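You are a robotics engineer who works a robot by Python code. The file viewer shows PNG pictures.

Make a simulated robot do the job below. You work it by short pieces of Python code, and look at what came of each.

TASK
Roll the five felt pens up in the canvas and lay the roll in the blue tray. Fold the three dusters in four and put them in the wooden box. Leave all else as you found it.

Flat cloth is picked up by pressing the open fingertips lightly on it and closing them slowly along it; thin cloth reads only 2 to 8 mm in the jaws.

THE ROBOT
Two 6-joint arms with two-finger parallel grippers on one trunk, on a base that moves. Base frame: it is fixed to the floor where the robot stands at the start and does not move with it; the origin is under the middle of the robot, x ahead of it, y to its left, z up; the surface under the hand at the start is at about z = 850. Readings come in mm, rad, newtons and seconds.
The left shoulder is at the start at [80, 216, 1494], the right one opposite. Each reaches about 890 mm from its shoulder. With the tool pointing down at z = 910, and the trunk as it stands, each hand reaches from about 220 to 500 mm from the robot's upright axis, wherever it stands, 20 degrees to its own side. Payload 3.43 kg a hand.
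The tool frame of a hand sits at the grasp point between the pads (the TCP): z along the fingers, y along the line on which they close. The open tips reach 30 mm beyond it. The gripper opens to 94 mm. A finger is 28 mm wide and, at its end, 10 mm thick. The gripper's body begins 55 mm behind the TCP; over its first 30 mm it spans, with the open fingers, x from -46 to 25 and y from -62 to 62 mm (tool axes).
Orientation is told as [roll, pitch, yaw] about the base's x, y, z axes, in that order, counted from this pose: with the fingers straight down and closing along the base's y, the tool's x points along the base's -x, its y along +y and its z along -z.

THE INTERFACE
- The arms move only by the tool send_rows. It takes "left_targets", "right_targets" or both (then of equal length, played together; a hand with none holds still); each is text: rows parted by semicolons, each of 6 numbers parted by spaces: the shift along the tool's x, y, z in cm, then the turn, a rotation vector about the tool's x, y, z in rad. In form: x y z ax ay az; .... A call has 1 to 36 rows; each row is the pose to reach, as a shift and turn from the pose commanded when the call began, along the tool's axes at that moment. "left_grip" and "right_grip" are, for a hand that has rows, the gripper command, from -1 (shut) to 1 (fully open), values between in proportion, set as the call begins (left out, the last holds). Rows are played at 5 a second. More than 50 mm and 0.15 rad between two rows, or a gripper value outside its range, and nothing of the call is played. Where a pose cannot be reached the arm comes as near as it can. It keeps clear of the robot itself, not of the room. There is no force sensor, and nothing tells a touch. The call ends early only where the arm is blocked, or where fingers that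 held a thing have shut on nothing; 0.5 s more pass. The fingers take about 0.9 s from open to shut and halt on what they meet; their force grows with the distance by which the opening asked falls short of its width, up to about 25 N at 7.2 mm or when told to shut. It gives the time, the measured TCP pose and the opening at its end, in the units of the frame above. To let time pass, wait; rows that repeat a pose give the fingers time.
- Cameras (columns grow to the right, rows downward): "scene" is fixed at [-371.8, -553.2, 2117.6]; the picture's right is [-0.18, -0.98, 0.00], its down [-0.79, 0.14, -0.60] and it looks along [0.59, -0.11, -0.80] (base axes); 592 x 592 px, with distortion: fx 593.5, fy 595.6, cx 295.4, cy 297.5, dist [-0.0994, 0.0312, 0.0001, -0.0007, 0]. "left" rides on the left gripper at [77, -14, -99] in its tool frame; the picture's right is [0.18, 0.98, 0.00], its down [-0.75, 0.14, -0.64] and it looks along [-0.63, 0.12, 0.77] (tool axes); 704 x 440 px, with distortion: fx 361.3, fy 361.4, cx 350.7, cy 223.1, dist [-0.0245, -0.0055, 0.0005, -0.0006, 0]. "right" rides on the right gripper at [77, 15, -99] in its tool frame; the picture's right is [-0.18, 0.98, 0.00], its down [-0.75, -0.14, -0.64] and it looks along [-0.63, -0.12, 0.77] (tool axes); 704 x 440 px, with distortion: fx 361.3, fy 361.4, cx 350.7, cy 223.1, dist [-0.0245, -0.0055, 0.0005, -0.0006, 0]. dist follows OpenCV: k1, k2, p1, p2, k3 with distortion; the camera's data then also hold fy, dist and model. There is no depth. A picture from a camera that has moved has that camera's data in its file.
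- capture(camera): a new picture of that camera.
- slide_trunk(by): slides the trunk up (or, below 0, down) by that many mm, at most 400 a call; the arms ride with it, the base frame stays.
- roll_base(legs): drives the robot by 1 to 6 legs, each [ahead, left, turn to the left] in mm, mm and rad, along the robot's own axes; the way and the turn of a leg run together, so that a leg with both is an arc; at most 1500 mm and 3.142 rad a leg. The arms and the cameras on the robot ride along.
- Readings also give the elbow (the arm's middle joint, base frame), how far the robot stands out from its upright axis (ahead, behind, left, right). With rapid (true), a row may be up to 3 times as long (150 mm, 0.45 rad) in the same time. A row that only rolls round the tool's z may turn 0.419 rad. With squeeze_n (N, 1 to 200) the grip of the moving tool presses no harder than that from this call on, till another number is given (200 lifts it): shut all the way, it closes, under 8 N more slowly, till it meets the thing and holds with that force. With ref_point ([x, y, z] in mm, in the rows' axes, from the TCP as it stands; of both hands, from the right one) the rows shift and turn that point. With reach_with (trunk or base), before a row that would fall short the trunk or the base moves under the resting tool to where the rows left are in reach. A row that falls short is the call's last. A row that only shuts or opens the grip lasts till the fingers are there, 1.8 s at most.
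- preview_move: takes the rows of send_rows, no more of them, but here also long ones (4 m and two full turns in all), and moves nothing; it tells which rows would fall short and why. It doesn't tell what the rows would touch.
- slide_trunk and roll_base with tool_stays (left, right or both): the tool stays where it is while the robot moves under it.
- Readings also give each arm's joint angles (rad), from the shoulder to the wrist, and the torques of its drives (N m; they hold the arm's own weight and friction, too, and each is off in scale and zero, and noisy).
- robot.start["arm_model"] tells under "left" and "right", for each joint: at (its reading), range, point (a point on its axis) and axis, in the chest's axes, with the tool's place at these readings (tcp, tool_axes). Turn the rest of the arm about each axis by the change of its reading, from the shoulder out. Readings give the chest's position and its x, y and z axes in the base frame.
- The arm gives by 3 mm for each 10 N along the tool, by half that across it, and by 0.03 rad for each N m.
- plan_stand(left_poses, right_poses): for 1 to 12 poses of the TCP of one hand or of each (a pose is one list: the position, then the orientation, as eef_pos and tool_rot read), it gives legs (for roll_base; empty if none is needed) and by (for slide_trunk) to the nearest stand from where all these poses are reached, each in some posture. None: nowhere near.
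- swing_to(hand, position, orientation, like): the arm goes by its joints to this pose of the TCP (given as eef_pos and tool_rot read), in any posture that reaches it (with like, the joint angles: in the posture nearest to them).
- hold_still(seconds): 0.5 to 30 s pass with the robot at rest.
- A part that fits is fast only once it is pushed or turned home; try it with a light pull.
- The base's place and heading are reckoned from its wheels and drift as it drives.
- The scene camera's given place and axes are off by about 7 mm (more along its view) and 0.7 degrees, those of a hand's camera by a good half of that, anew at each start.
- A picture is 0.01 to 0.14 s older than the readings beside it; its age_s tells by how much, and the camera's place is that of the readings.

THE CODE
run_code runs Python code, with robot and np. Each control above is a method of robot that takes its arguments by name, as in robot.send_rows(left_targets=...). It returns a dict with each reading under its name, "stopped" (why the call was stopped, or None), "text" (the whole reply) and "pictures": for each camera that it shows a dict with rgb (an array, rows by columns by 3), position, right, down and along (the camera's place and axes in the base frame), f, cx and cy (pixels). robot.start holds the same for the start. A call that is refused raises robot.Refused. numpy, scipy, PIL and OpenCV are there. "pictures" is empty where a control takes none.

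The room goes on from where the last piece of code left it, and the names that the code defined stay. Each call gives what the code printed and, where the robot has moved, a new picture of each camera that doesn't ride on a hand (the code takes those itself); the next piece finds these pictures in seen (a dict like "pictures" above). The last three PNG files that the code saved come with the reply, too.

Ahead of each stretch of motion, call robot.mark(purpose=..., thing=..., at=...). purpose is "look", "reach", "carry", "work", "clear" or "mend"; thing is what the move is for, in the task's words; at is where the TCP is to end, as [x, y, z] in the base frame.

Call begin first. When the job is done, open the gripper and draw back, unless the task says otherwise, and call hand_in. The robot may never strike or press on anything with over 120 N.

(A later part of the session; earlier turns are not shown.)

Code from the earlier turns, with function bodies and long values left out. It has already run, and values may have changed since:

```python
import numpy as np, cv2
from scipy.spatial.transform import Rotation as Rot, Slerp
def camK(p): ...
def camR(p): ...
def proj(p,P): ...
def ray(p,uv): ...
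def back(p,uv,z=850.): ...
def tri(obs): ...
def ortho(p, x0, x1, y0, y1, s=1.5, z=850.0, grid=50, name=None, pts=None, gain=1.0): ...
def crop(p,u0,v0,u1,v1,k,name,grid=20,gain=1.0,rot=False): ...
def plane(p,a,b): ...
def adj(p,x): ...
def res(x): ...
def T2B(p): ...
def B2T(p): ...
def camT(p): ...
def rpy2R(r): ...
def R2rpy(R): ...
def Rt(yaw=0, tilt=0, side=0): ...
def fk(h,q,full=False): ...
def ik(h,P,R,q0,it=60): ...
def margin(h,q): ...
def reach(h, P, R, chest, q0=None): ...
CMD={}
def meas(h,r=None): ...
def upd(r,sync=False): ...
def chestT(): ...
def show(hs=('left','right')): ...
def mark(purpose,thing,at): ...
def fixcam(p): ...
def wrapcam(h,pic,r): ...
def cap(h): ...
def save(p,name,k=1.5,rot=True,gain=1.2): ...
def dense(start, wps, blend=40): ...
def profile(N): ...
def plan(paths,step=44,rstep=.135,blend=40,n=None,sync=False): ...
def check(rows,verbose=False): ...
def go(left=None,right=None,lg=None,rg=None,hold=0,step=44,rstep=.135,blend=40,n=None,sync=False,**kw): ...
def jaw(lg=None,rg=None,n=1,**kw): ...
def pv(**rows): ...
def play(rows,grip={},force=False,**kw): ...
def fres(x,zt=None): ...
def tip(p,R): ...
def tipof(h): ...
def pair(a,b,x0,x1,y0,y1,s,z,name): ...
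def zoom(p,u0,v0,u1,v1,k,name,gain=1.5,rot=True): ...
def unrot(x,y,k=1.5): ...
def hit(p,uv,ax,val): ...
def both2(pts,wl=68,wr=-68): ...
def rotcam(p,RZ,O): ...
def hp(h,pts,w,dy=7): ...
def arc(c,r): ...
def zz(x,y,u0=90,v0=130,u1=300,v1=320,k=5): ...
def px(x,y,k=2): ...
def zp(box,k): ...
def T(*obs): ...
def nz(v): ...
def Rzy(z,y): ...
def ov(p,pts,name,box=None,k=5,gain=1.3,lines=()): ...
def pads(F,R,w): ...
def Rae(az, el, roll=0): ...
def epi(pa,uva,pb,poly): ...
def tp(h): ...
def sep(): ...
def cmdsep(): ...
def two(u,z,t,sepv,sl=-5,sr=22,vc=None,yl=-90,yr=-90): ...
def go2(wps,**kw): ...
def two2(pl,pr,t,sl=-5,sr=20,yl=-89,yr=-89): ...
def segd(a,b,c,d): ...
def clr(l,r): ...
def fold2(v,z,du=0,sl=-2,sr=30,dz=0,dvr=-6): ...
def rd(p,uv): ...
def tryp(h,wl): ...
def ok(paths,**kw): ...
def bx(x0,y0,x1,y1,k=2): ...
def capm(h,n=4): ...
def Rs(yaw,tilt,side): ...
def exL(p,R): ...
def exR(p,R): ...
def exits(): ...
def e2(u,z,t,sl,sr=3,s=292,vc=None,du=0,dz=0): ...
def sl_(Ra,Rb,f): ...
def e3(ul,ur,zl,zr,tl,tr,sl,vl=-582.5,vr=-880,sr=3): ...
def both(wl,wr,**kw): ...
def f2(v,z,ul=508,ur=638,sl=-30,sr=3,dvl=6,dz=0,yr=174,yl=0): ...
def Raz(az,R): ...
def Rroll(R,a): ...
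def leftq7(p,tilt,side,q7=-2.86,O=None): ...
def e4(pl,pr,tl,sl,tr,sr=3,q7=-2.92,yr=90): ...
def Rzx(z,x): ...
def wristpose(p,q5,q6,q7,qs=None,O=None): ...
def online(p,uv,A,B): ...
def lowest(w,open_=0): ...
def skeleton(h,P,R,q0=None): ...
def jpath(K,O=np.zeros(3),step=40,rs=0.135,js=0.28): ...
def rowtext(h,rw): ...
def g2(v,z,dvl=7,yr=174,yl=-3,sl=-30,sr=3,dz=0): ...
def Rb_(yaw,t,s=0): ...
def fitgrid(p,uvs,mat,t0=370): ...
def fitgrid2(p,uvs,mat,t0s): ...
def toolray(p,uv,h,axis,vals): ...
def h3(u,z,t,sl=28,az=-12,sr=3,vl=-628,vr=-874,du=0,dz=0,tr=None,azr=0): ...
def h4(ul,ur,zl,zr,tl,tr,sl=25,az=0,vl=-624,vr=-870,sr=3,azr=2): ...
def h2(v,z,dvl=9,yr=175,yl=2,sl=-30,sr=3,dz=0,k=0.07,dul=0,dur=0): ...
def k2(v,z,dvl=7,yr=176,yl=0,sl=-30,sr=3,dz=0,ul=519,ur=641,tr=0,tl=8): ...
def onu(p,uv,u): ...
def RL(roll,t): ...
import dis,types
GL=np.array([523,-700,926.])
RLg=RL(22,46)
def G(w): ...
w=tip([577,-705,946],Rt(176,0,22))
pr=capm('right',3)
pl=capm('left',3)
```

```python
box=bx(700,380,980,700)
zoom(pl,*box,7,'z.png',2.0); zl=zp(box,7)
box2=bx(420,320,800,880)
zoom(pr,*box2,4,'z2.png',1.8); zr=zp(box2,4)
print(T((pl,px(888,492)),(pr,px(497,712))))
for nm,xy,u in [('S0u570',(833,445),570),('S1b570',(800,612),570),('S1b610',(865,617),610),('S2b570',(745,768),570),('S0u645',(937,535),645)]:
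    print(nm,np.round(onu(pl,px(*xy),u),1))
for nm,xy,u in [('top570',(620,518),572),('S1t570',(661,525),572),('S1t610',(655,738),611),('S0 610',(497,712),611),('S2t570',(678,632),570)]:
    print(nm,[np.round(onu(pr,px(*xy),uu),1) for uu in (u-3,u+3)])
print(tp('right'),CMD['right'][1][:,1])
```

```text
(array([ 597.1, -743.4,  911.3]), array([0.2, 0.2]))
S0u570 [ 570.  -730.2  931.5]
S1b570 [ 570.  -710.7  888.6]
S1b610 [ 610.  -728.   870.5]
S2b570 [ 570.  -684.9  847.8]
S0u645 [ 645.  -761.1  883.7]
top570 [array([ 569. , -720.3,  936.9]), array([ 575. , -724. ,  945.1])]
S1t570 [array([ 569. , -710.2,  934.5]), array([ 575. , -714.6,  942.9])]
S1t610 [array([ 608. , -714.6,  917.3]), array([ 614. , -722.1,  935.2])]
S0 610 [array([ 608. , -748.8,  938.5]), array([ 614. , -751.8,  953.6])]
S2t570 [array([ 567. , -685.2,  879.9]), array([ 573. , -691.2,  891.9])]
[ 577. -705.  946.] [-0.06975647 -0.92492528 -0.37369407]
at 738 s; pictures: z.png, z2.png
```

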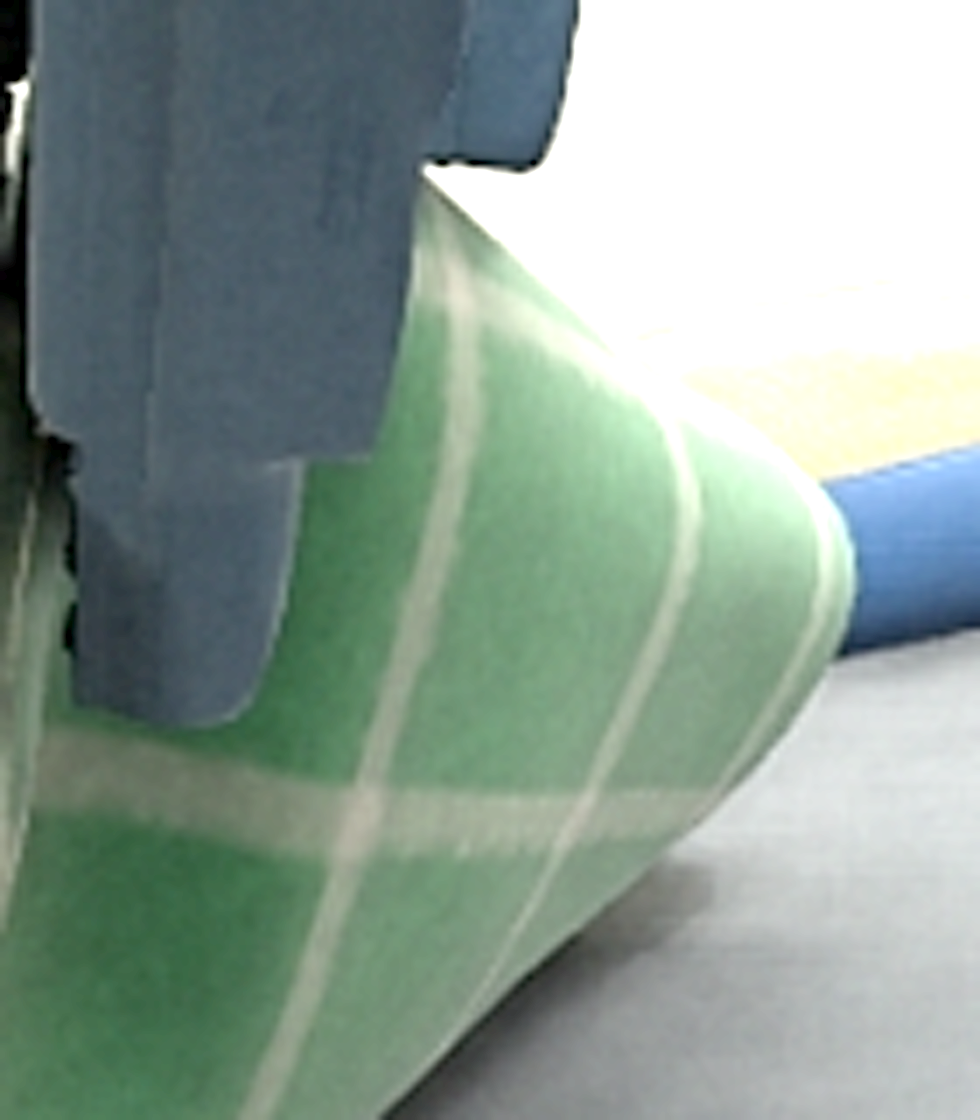

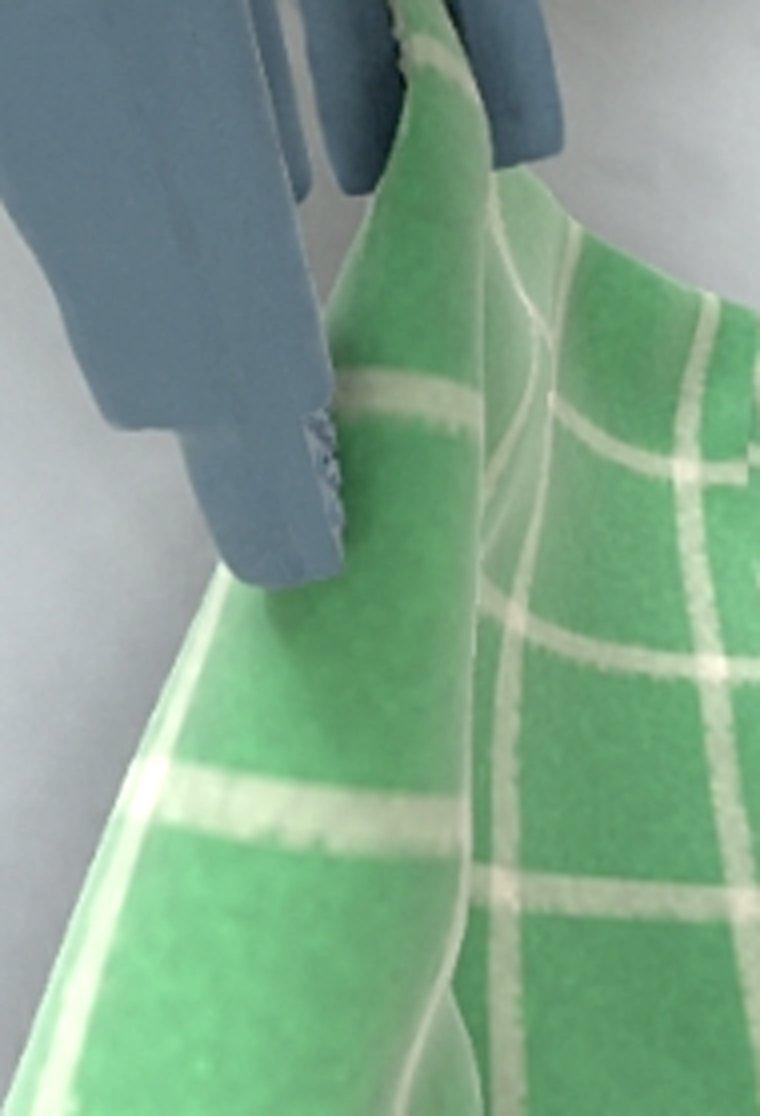

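```python
def nrm(a): a=np.array(a,float); return a/np.linalg.norm(a)
ff_=nrm([.90,-.26,-.35]); zz=nrm([-.13,.60,-.79]); zz=nrm(zz-ff_*(zz@ff_)); yy=np.cross(zz,ff_)
Rg=np.stack([ff_,yy,zz],1); print(np.round(Rg,2))
from scipy.spatial.transform import Slerp
def mixR(A,B,t): return Slerp([0,1],Rot.from_matrix([A,B]))(t).as_matrix()
Cg=np.array([567,-721.5,925.])
R0=CMD['right'][1]
wr=[tip([576,-718,952],mixR(R0,Rg,0.4)),tip(Cg-20*zz,Rg),tip(Cg+13*zz,Rg)]
rows=plan({'right':wr},step=9,blend=8); print(pv(**rows)); check(rows,True)
print([clr(CMD['left'],w)['ff'] for w in rows['right']],clr(CMD['left'],wr[-1]))
for P,Rr in rows['right']:
    print(np.round(P+Rr@[0,24,30]),np.round(P+Rr@[0,-24,30]))
```

```text
[[ 0.9  -0.42 -0.13]
 [-0.26 -0.76  0.6 ]
 [-0.35 -0.51 -0.79]]
every row is in reach
right 9 rows; margin 0.36 jump 0.08 end [-0.22  0.2   0.    1.34  0.66 -1.54 -2.55]
[139, 148, 156, 162, 166, 162, 159, 156, 155] {'el': 0.0, 'er': 0.0, 'ml': 0.67, 'mr': 0.45, 'ff': 155, 'fh': 238, 'hf': 155, 'hh': 122, 'q7': (np.float64(0.92), np.float64(-2.55))}
[ 574. -731.  938.] [ 579. -687.  957.]
[ 571. -737.  940.] [ 580. -695.  961.]
[ 567. -743.  937.] [ 580. -703.  960.]
[ 563. -748.  932.] [ 580. -709.  956.]
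[ 559. -749.  926.] [ 579. -712.  950.]
[ 558. -744.  918.] [ 578. -707.  943.]
[ 557. -738.  911.] [ 577. -702.  935.]
[ 556. -734.  905.] [ 576. -698.  930.]
[ 555. -732.  903.] [ 575. -696.  927.]
at 738 s; pictures: scene
```

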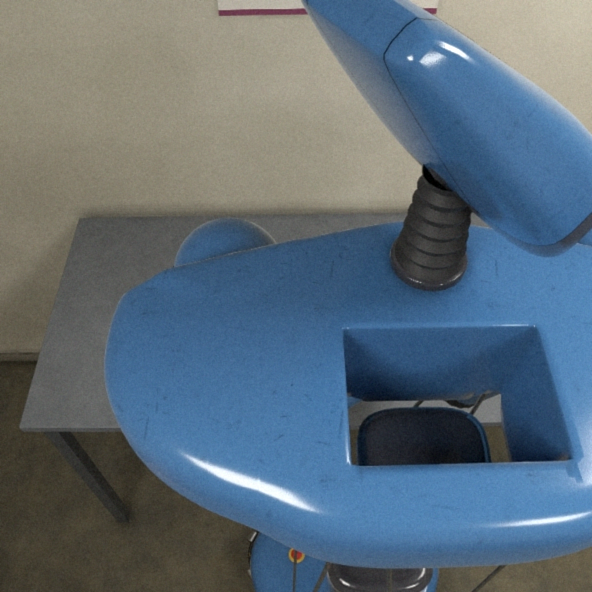

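```python
mark('mend','green duster',wr[-1][0])
r=play(rows,{})
show()
pr=capm('right',2); pr=capm('right',3); pl=capm('left',2); pl=capm('left',3)
save(pr,'r.png',2,gain=1.6); save(pl,'l.png',2,gain=1.6)
```

```text
left at [ 501.6 -708.3  945. ] err [ 0.2 -0.5 -0.3] [ 0.001 -0.001  0.004] w 7.2 q [-0.96 -0.15  0.    1.67 -0.86 -1.33  0.92]
right at [ 568.5 -731.4  938.8] err [-0.8  0.3  0.4] [ 0.004  0.005 -0.   ] w 48.3 q [-0.22  0.2   0.    1.34  0.67 -1.55 -2.54]
t 739.9 stopped None chest [ 101.7 -734.2 1493.4]
motion px 0
motion px 0
motion px 0
motion px 0
at 740 s; pictures: scene, r.png, l.png
```

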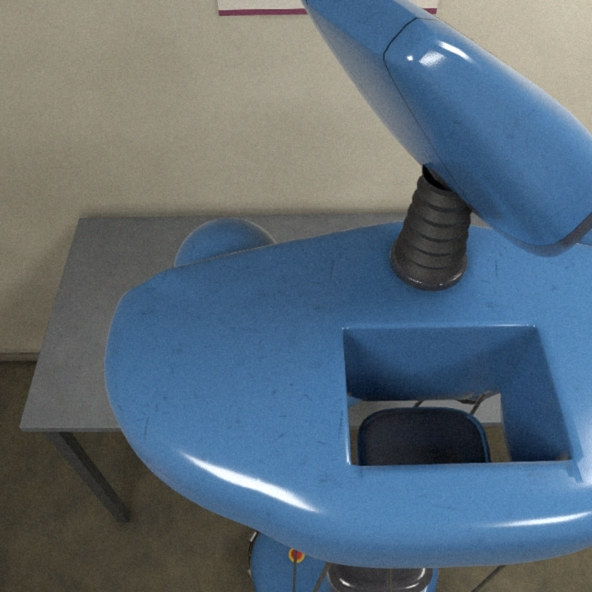

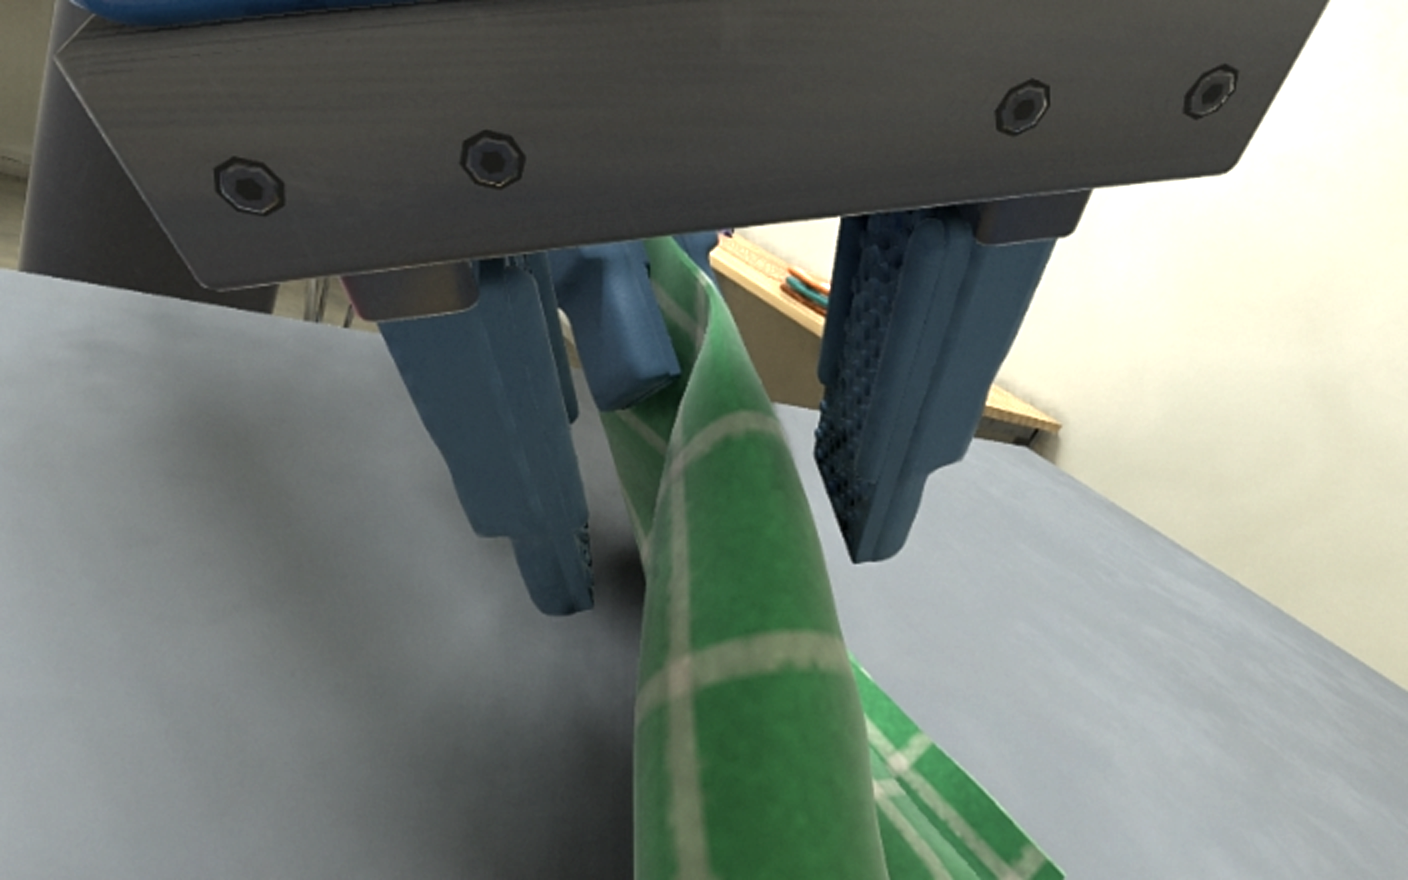

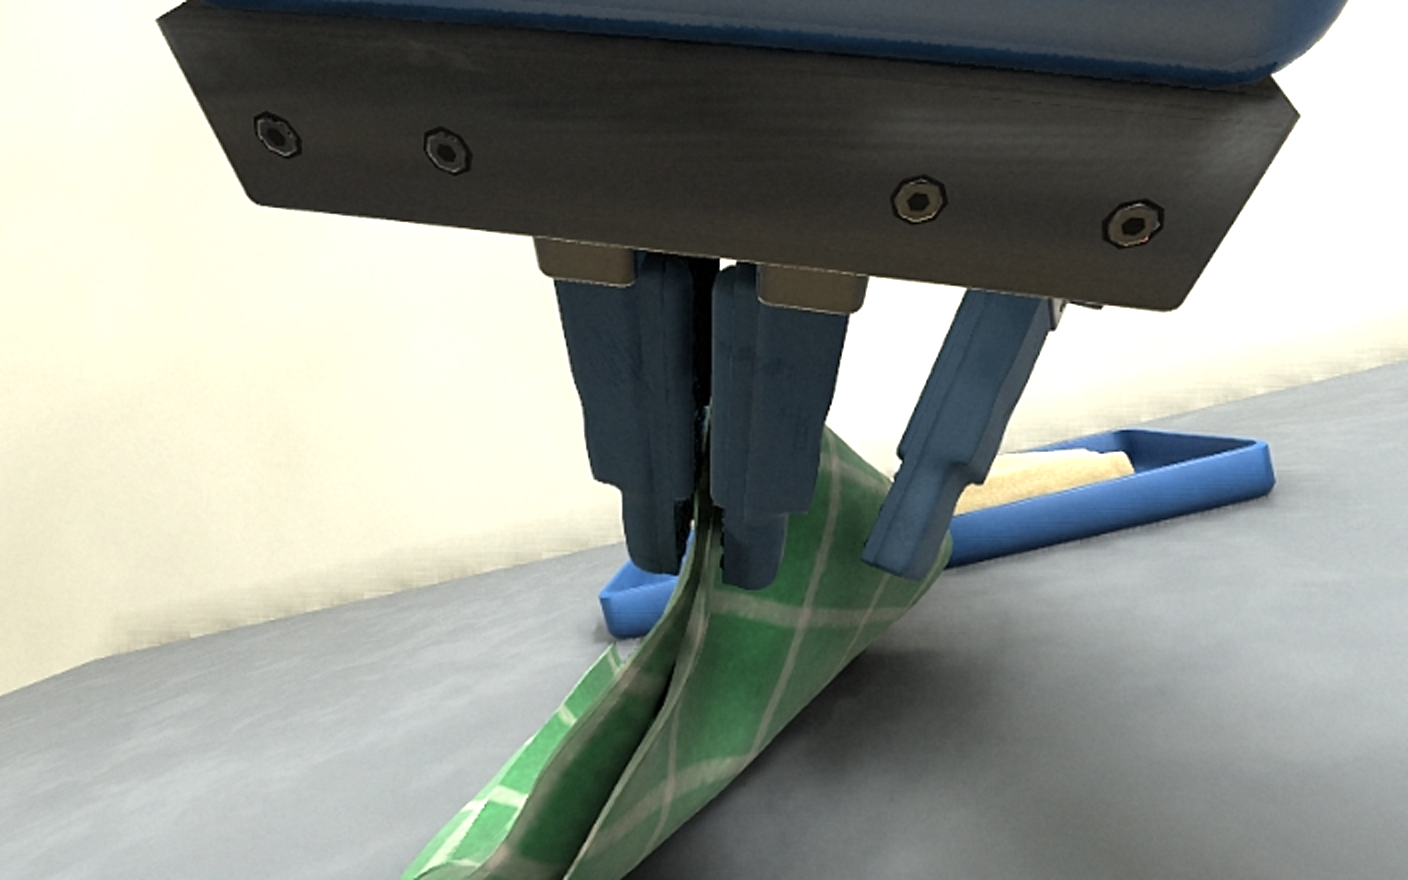

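```python
w=tip(Cg+19*zz,Rg)
mark('mend','green duster',w[0])
r=go(right=[w],rg=0,n=8,squeeze_n=7)
show(('right',))
r=jaw(rg=0,squeeze_n=25)
show()
pr=capm('right',2); pr=capm('right',3); pl=capm('left',2); pl=capm('left',3)
save(pr,'r.png',2,gain=1.6); save(pl,'l.png',2,gain=1.6)
```

```text
right at [ 568.  -728.2  934.1] err [-0.4 -0.1  0.4] [0.002 0.007 0.   ] w 6.7 q [-0.23  0.2   0.    1.32  0.67 -1.53 -2.55]
t 744.7 stopped None chest [ 101.7 -734.  1493.4]
left at [ 501.7 -708.3  944.8] err [ 0.3 -0.4 -0.5] [ 0.001 -0.001  0.004] w 7.2 q [-0.96 -0.15  0.    1.67 -0.86 -1.33  0.92]
right at [ 568.1 -728.3  934.2] err [-0.3 -0.2  0.5] [0.002 0.007 0.   ] w 6.7 q [-0.23  0.2   0.    1.32  0.67 -1.53 -2.55]
t 745.0 stopped None chest [ 101.8 -734.1 1493.4]
motion px 1997
motion px 0
motion px 83596
motion px 43463
at 745 s; pictures: scene, r.png, l.png
```

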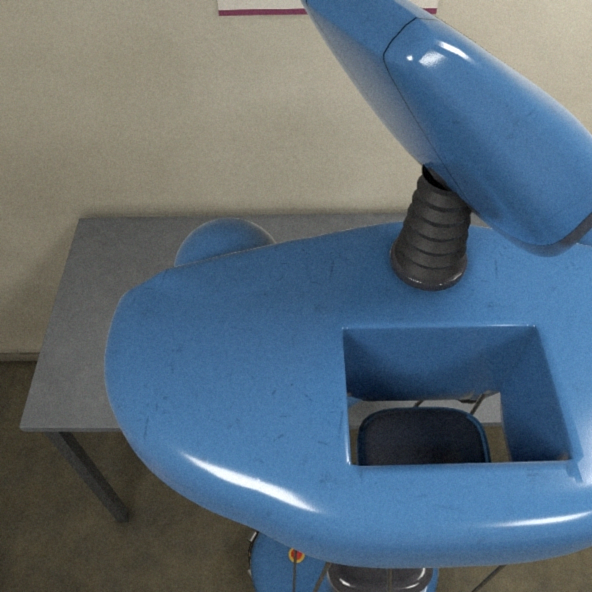

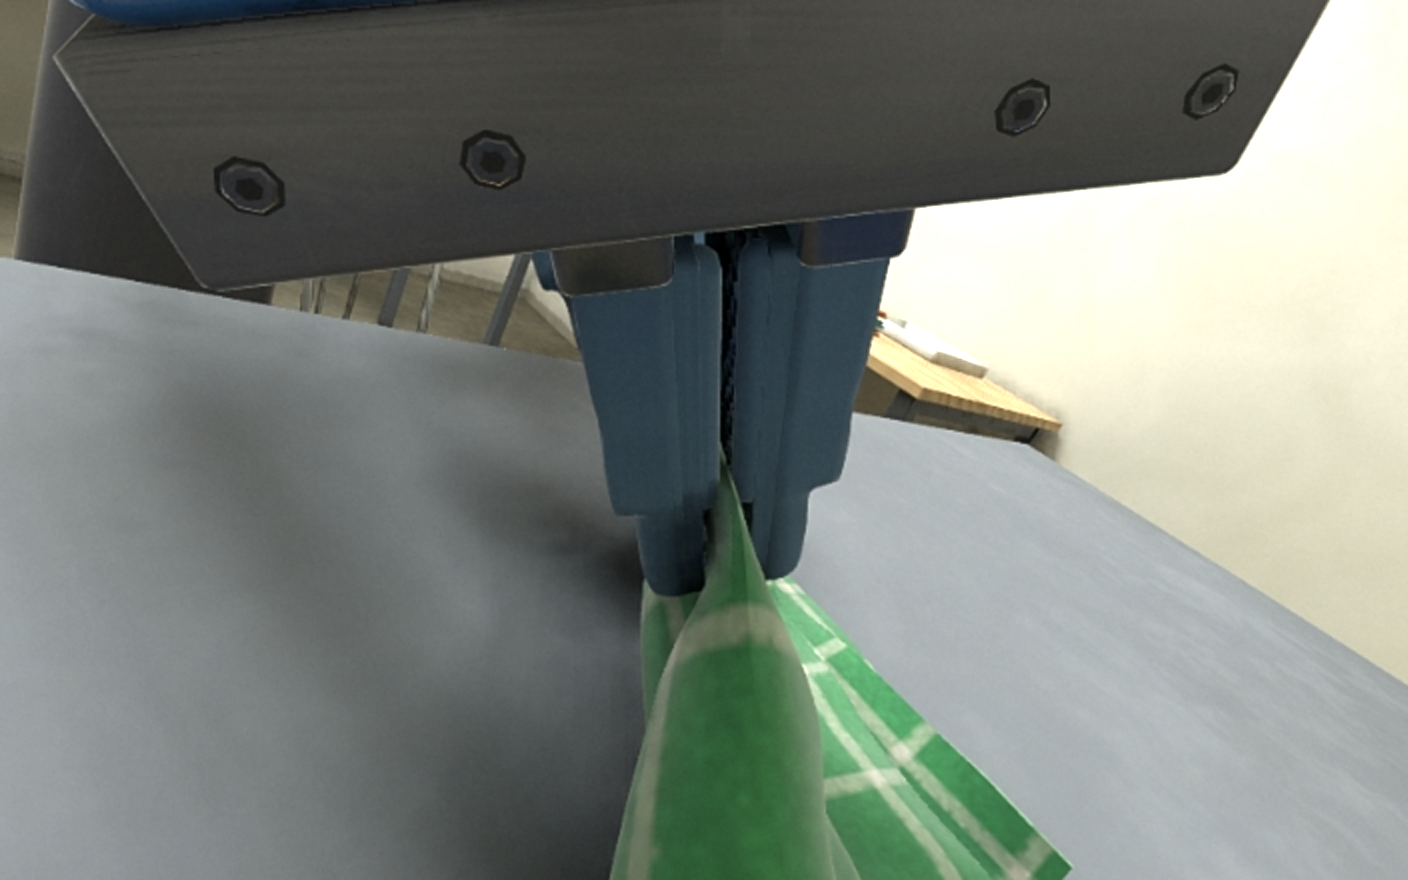

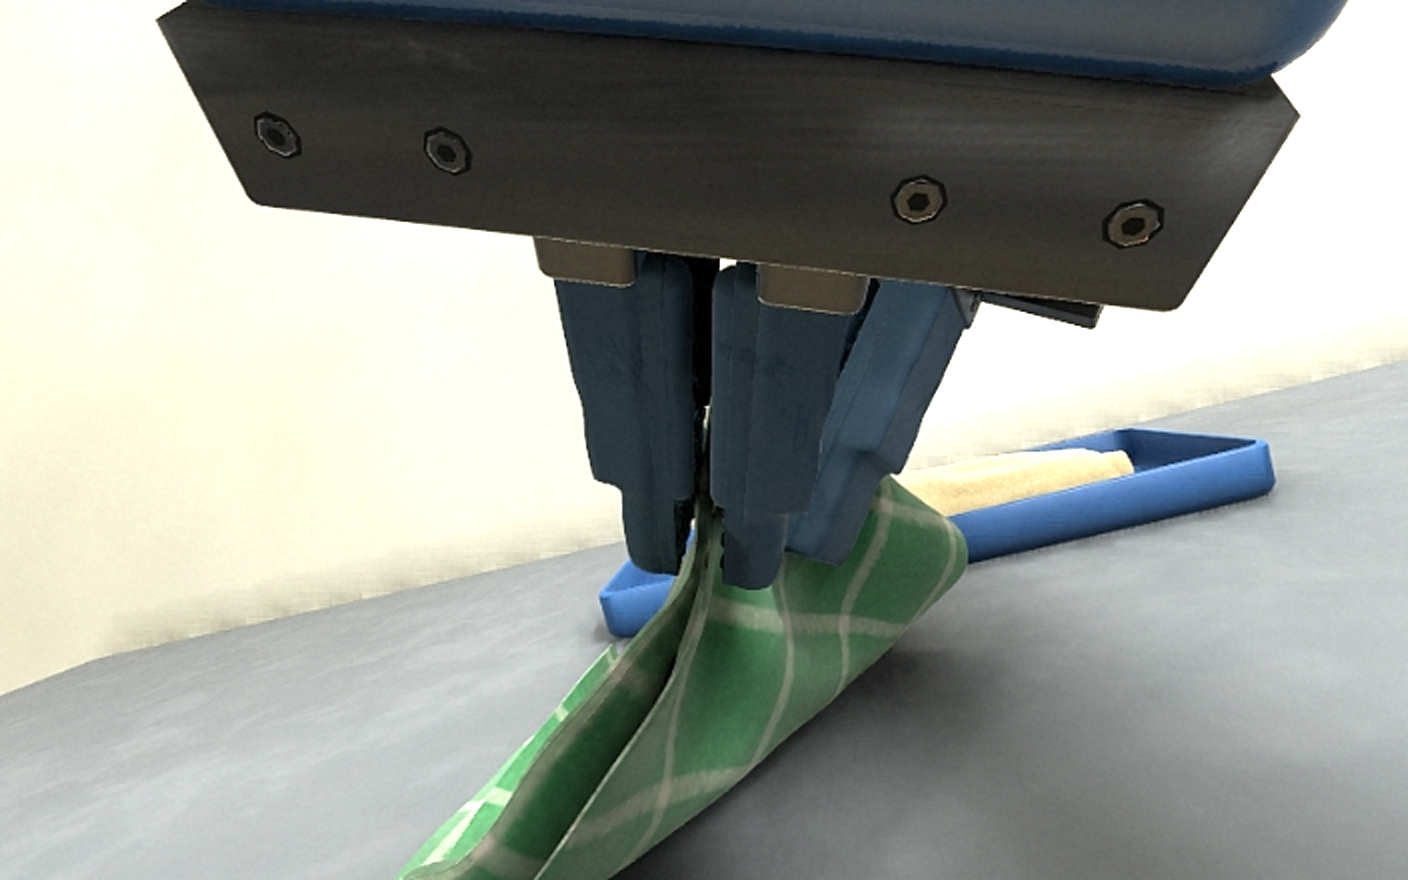

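```python
Rc=Rt(168,4,8)
c0=tp('right')
wl=[tip(GL-3*RLg[:,2],RLg),tip(GL-42*RLg[:,2],RLg),tip([470,-708,959],RL(9,45)),tip([452,-690,975],RL(0,44)),tip([450,-670,990],RL(0,42))]
wr=[tip(c0,Rg),tip(c0+[0.5,0,2],Rg),tip([568,-706,925],mixR(Rg,Rc,.25)),tip([573,-698,965],mixR(Rg,Rc,.65)),tip([577,-700,1030],Rc)]
rows,ff,txt=both(wl,wr,step=15,blend=20); print(ff,txt); check(rows,True)
```

```text
[151, 147, 145, 156, 173, 182, 187, 194, 198, 195, 193, 190, 189] every row is in reach
left 13 rows; margin 0.38 jump 0.09 end [-0.94 -0.47  0.    2.19 -0.6  -1.29  0.98]
right 13 rows; margin 0.11 jump 0.09 end [-0.52  0.28  0.    1.75  0.09 -1.9  -2.38]
at 745 s; pictures: scene
```

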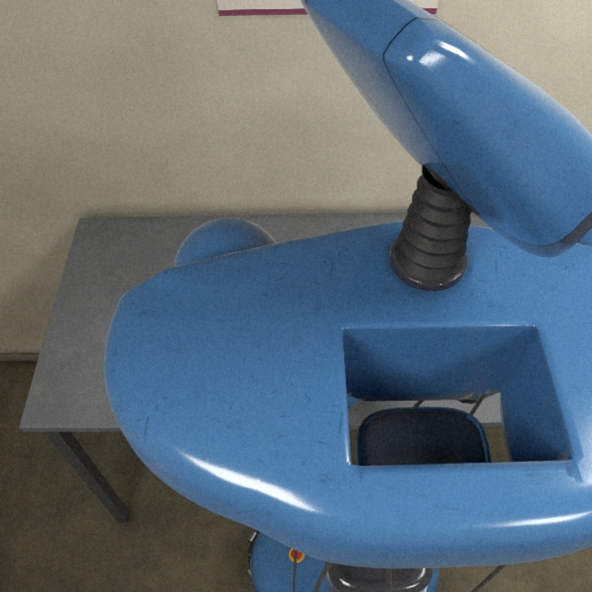

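```python
mark('clear','green duster',wl[-1][0])
r=jaw(lg=44)
mark('carry','green duster',wr[-1][0])
rows,ff,txt=both(wl,wr,step=15,blend=20)
r=play(rows,{})
show()
pr=capm('right',2); pr=capm('right',3); pl=capm('left',2); pl=capm('left',3)
save(pr,'r.png',2,gain=1.6); save(pl,'l.png',2,gain=1.6)
```

```text
left at [ 430.7 -670.4 1012.1] err [ 0.8 -0.4 -0.2] [-0.002  0.002 -0.002] w 44.3 q [-0.93 -0.47  0.    2.19 -0.59 -1.28  0.97]
right at [ 575.7 -703.5 1060.3] err [0.7 0.7 0.7] [-0.001  0.009 -0.   ] w 6.7 q [-0.52  0.28  0.    1.74  0.09 -1.9  -2.38]
t 749.1 stopped None chest [ 101.8 -734.3 1493.4]
motion px 5030
motion px 2318
motion px 0
motion px 0
at 752 s; pictures: scene, r.png, l.png
```

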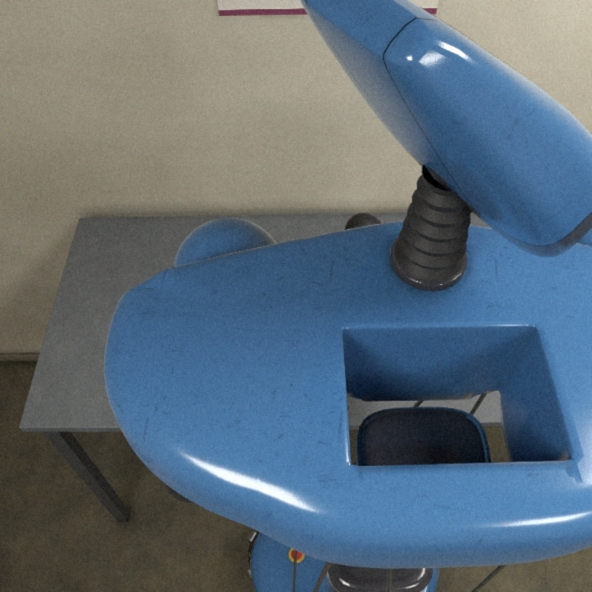

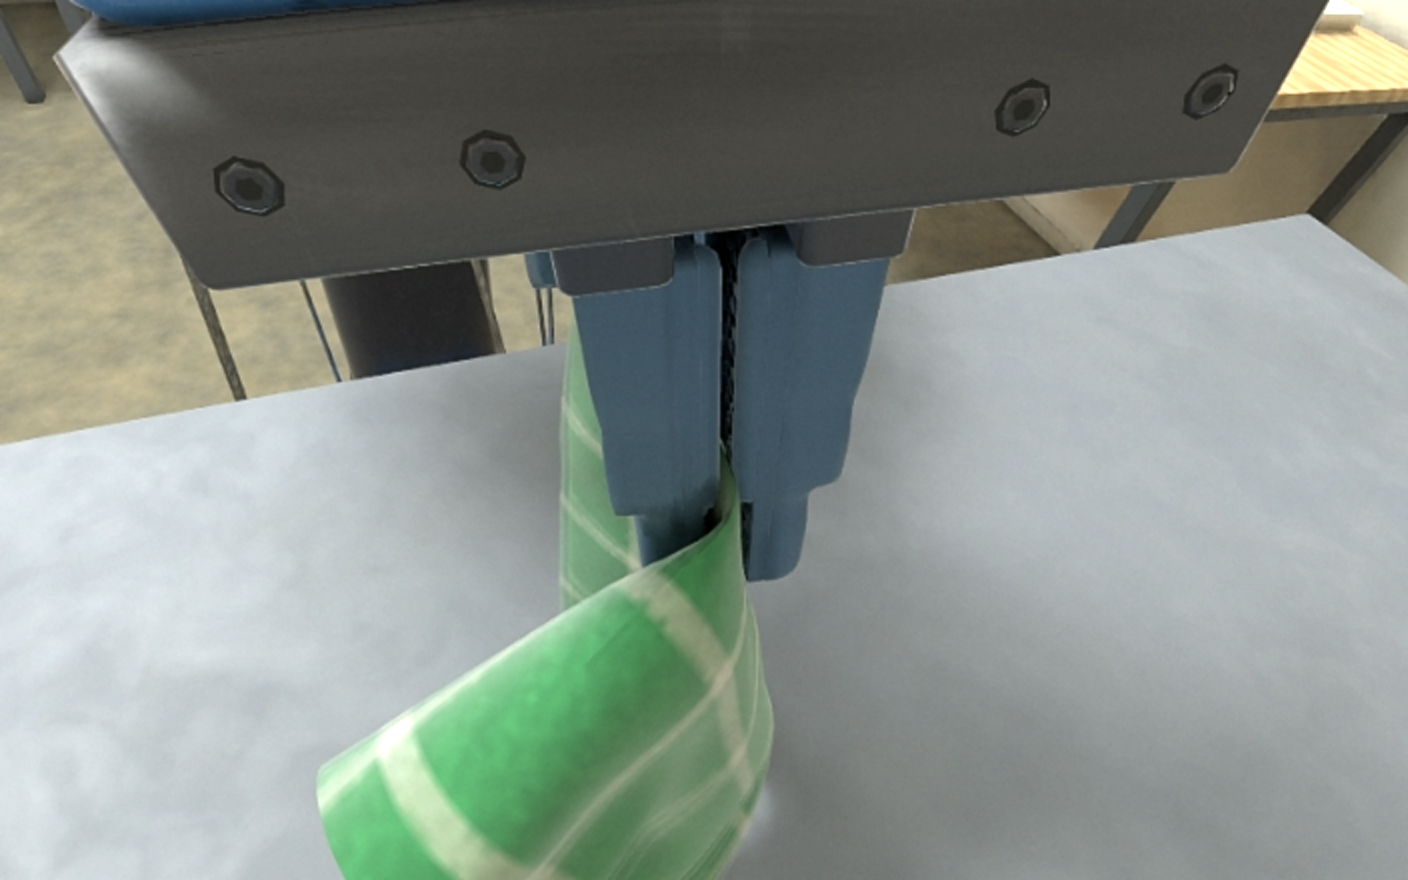

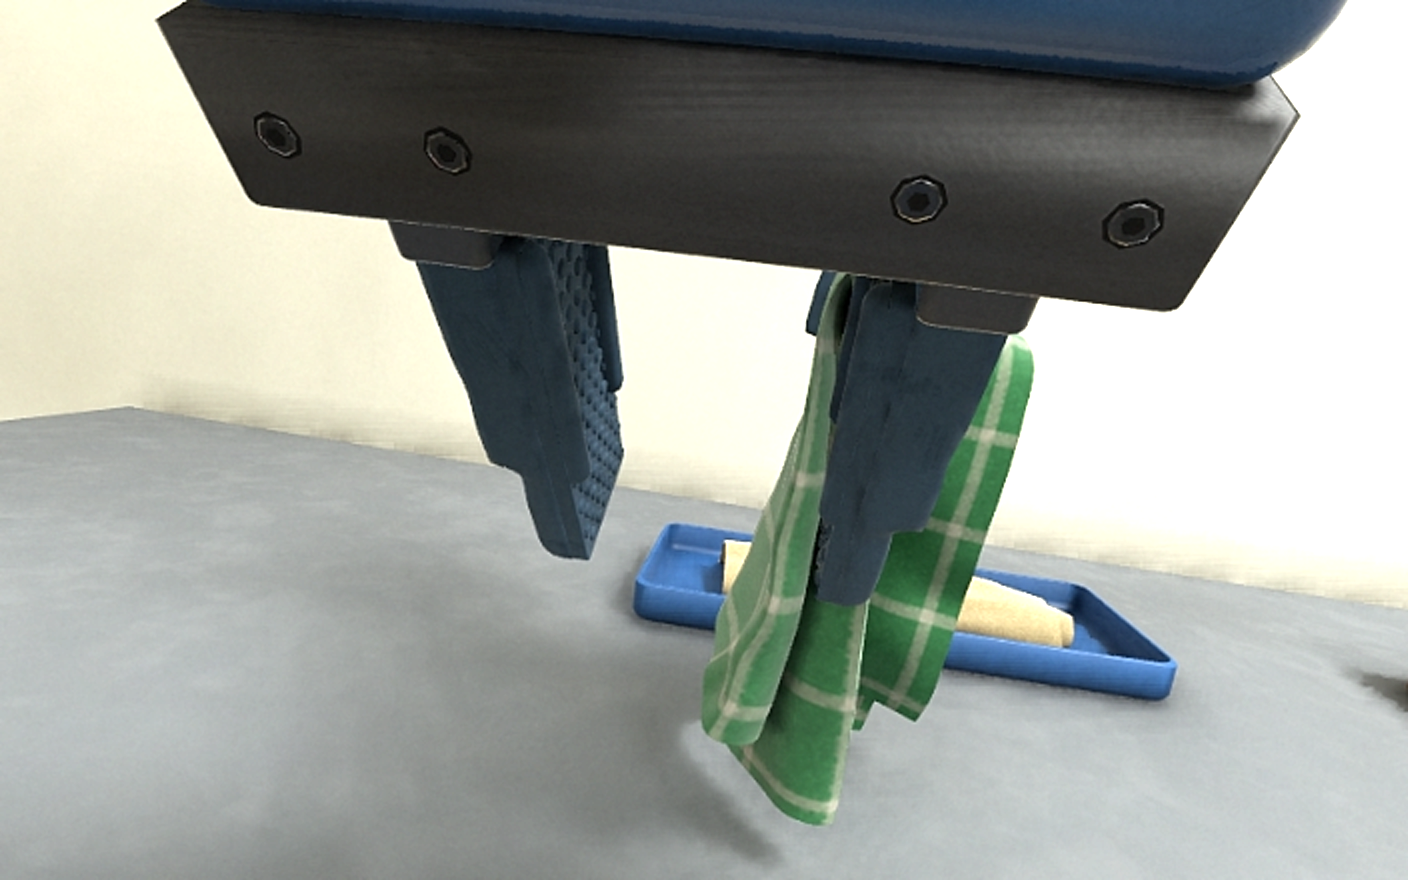

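```python
for nm,xy,us in [('botspine',(828,823),(505,520,535)),('topspine',(745,743),(505,520,535)),('far1',(918,720),(600,620,640)),('far2',(860,729),(600,620,640)),('farfold',(1022,338),(620,635,650)),('midhem',(705,700),(560,580))]:
    print(nm,[np.round(onu(pl,px(*xy),u)) for u in us])
print(T((pl,px(1022,345)),(pr,px(330,775))))
zoom(pl,*bx(660,240,1080,860),4,'z.png',1.8)
wr=[tip([580,-735,1075],Rt(163,7,4)),tip([605,-835,1082],Rs(145,13,2)),tip([665,-990,1116],Rs(118,19,-1)),tip([725,-1160,1130],Rs(96,20,-5)),tip([772,-1237,1112],Rs(90,17,-3))]
wl=[tip([448,-650,992],RL(0,38)),tip([445,-600,995],RL(0,28)),tip([440,-545,998],RL(0,18)),tip([436,-500,1000],RL(0,10)),tip([434,-480,1000],RL(0,6))]
rows,ff,txt=both(wl,wr,step=30,blend=60); print(ff,txt); check(rows,True)
```

```text
botspine [array([ 505., -713.,  887.]), array([ 520., -715.,  877.]), array([ 535., -717.,  866.])]
topspine [array([ 505., -684.,  908.]), array([ 520., -685.,  899.]), array([ 535., -685.,  890.])]
far1 [array([ 600., -756.,  876.]), array([ 620., -761.,  866.]), array([ 640., -766.,  855.])]
far2 [array([ 600., -733.,  867.]), array([ 620., -736.,  856.]), array([ 640., -739.,  845.])]
farfold [array([ 620., -773., 1042.]), array([ 635., -777., 1042.]), array([ 650., -782., 1043.])]
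midhem [array([ 560., -667.,  889.]), array([ 580., -666.,  878.])]
(array([ 604.8, -770.2, 1038.7]), array([0.9, 0.9]))
[195, 210, 230, 254, 280, 308, 335, 357, 370, 394, 419, 442, 462, 473, 485, 505, 525, 547, 570, 588, 597] right hand would fall short: row 3, 4 (row 3: joint 5 at its end (1 is at the shoulder); short by 21.0 mm and 0.052 rad; another posture of the arm reaches the last pose; with reach_with the robot looks for a place from which the rows are in reach)
left 21 rows; margin 0.12 jump 0.11 end [ 0.16 -0.3   0.    2.3   0.02 -1.89 -0.16]
UNREACHABLE right 2 [ 582. -762. 1104.] [-0.43  0.26  0.    1.93 -0.   -2.01 -2.34] 6.3
right 21 rows; margin 0.0 jump 0.07 end [-0.43  0.26  0.    1.93 -0.   -2.01 -2.34]
at 752 s; pictures: scene, z.png
```

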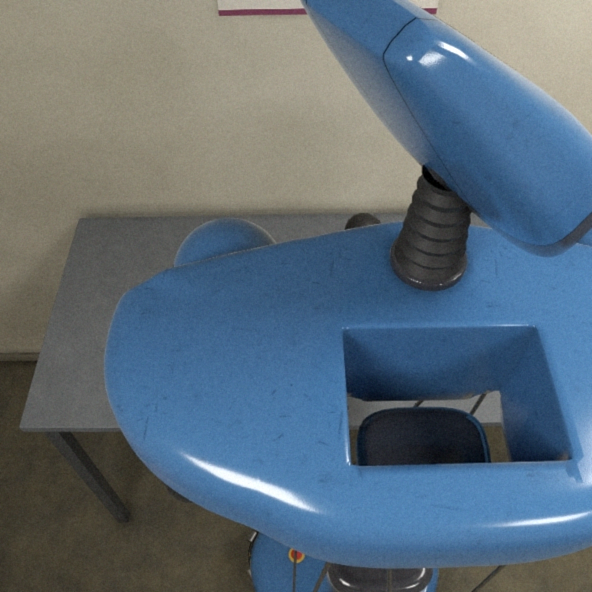

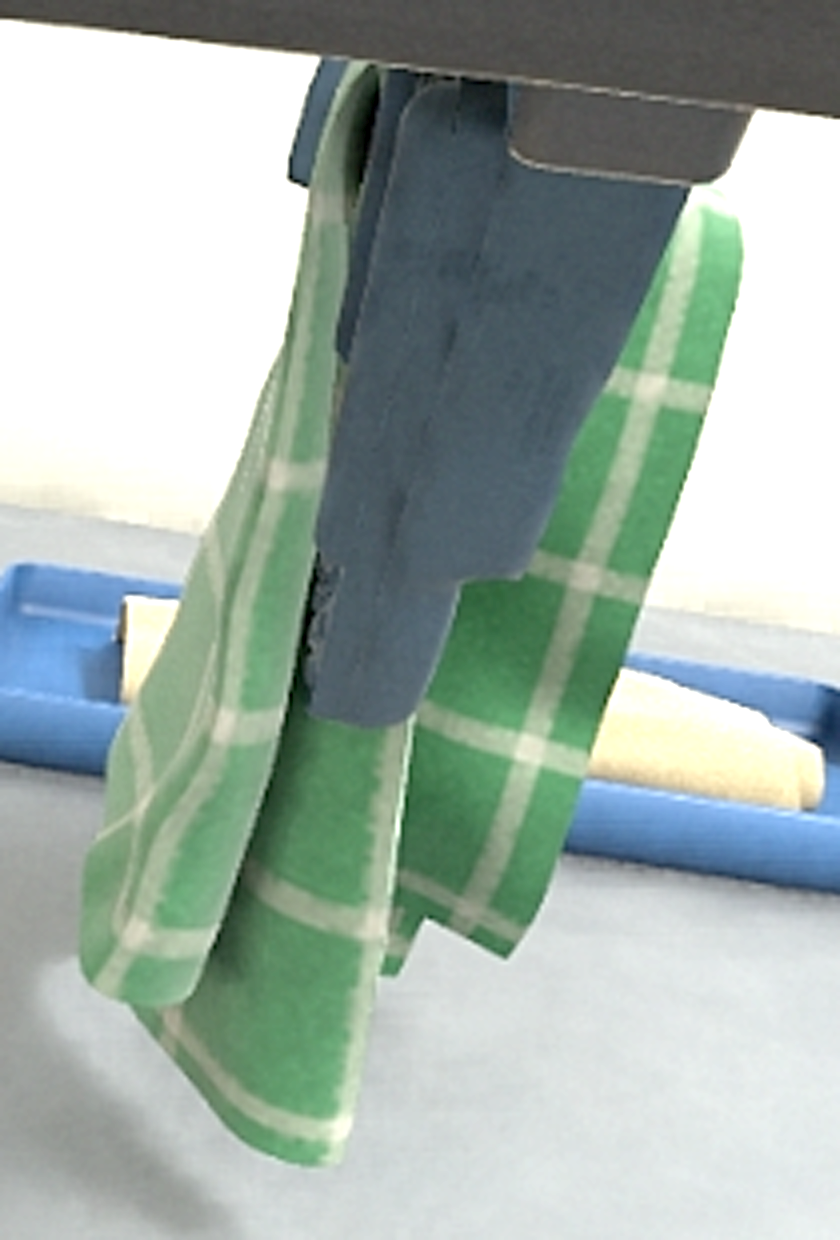

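```python
wr=[tip([580,-730,1052],Rt(164,8,5)),tip([603,-830,1068],Rs(146,14,2)),tip([665,-990,1108],Rs(122,20,-1)),tip([735,-1160,1124],Rs(106,21,-5)),tip([815,-1237,1112],Rs(102,22,-4))]
wl=[tip([450,-660,997],Rt(-6,42,0)),tip([456,-645,1015],Rt(-20,41,0)),tip([464,-628,1040],Rt(-38,40,0)),tip([470,-616,1062],Rt(-54,38,0)),tip([474,-610,1075],Rt(-64,37,0))]
rows,ff,txt=both(wl,wr,step=30,blend=60); print(ff,txt); check(rows,True)
for u,z,t in [(830,1100,22),(845,1100,26),(860,1100,30),(875,1090,36),(850,1070,28),(830,1050,26)]:
    w=tip([u,-1237,z],Rs(100,t,-4))
    print(u,z,t,reach('right',w[0],w[1],chestT()) if False else '',end=' ')
    rr=plan({'right':wr[:-1]+[w]},step=44,blend=60)
    print(pv(**rr)[:150]); check(rr,True)
```

```text
[195, 209, 223, 239, 254, 271, 287, 300, 311, 324, 338, 351, 364, 375, 386, 400, 415, 431, 447, 463, 476, 484] every row is in reach
left 22 rows; margin 0.08 jump 0.13 end [-0.55 -0.44  0.    2.49 -0.32 -1.48 -0.64]
right 22 rows; margin 0.06 jump 0.15 end [ 0.47  0.83  0.    1.02  0.1  -1.47 -2.22]
830 1100 22  every row is in reach
right 16 rows; margin 0.06 jump 0.22 end [ 0.46  0.88  0.    0.89  0.1  -1.39 -2.18]
845 1100 26  every row is in reach
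right 16 rows; margin 0.06 jump 0.21 end [ 0.46  0.88  0.    0.87  0.13 -1.31 -2.19]
860 1100 30  every row is in reach
right 16 rows; margin 0.06 jump 0.21 end [ 0.46  0.88  0.    0.84  0.17 -1.22 -2.19]
875 1090 36  every row is in reach
right 17 rows; margin 0.06 jump 0.2 end [ 0.46  0.86  0.    0.82  0.22 -1.08 -2.22]
850 1070 28  every row is in reach
right 16 rows; margin 0.06 jump 0.23 end [ 0.46  0.87  0.    0.79  0.15 -1.18 -2.2 ]
830 1050 26  every row is in reach
right 16 rows; margin 0.06 jump 0.22 end [ 0.47  0.81  0.    0.84  0.14 -1.21 -2.21]
at 752 s; pictures: scene
```

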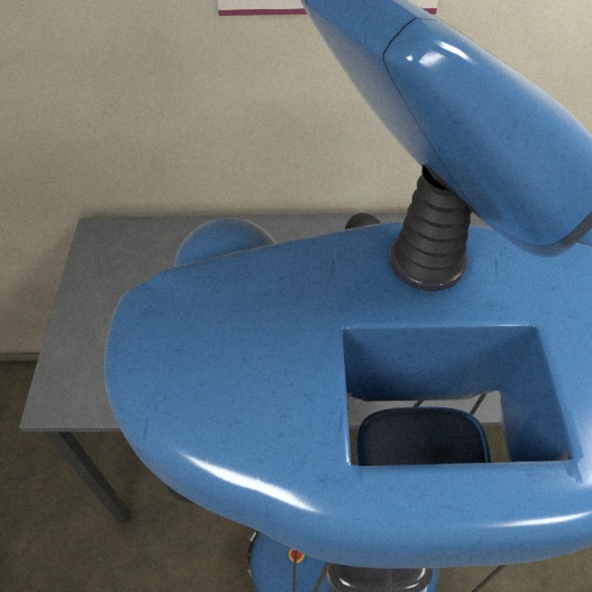

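```python
wr=[tip([580,-730,1052],Rt(164,8,5)),tip([603,-830,1068],Rs(146,14,2)),tip([668,-990,1108],Rs(122,20,-1)),tip([750,-1160,1122],Rs(106,22,-5)),tip([848,-1237,1108],Rs(102,24,-4))]
wl=[tip([453,-660,997],Rt(-6,42,0)),tip([466,-648,1012],Rt(-20,41,0)),tip([482,-635,1032],Rt(-38,40,0)),tip([494,-626,1050],Rt(-54,38,0)),tip([502,-620,1060],Rt(-66,37,0))]
rows,ff,txt=both(wl,wr,step=26,blend=60); print(txt); check(rows,True)
mark('carry','green duster',wr[-1][0])
r=play(rows,{'left':94})
show()
pr=capm('right',2); pr=capm('right',3); pl=capm('left',2); pl=capm('left',3)
save(pr,'r.png',2,gain=1.4); save(pl,'l.png',2,gain=1.4)
```

```text
every row is in reach
left 26 rows; margin 0.18 jump 0.11 end [-0.52 -0.36  0.    2.39 -0.3  -1.45 -0.69]
right 26 rows; margin 0.06 jump 0.16 end [ 0.45  0.93  0.    0.81  0.11 -1.33 -2.21]
left at [ 484.3 -620.9 1083.8] err [ 0.3 -0.9 -0.2] [-0.002 -0.004  0.005] w 93.9 q [-0.52 -0.36  0.    2.39 -0.31 -1.45 -0.68]
right at [  836.7 -1234.3  1134.5] err [ 0.8  0.6 -0.8] [0.    0.001 0.002] w 6.7 q [ 0.45  0.93  0.    0.8   0.12 -1.33 -2.22]
t 758.3 stopped None chest [ 101.8 -734.1 1493.4]
motion px 2548
motion px 43149
motion px 202545
motion px 0
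at 760 s; pictures: scene, r.png, l.png
```

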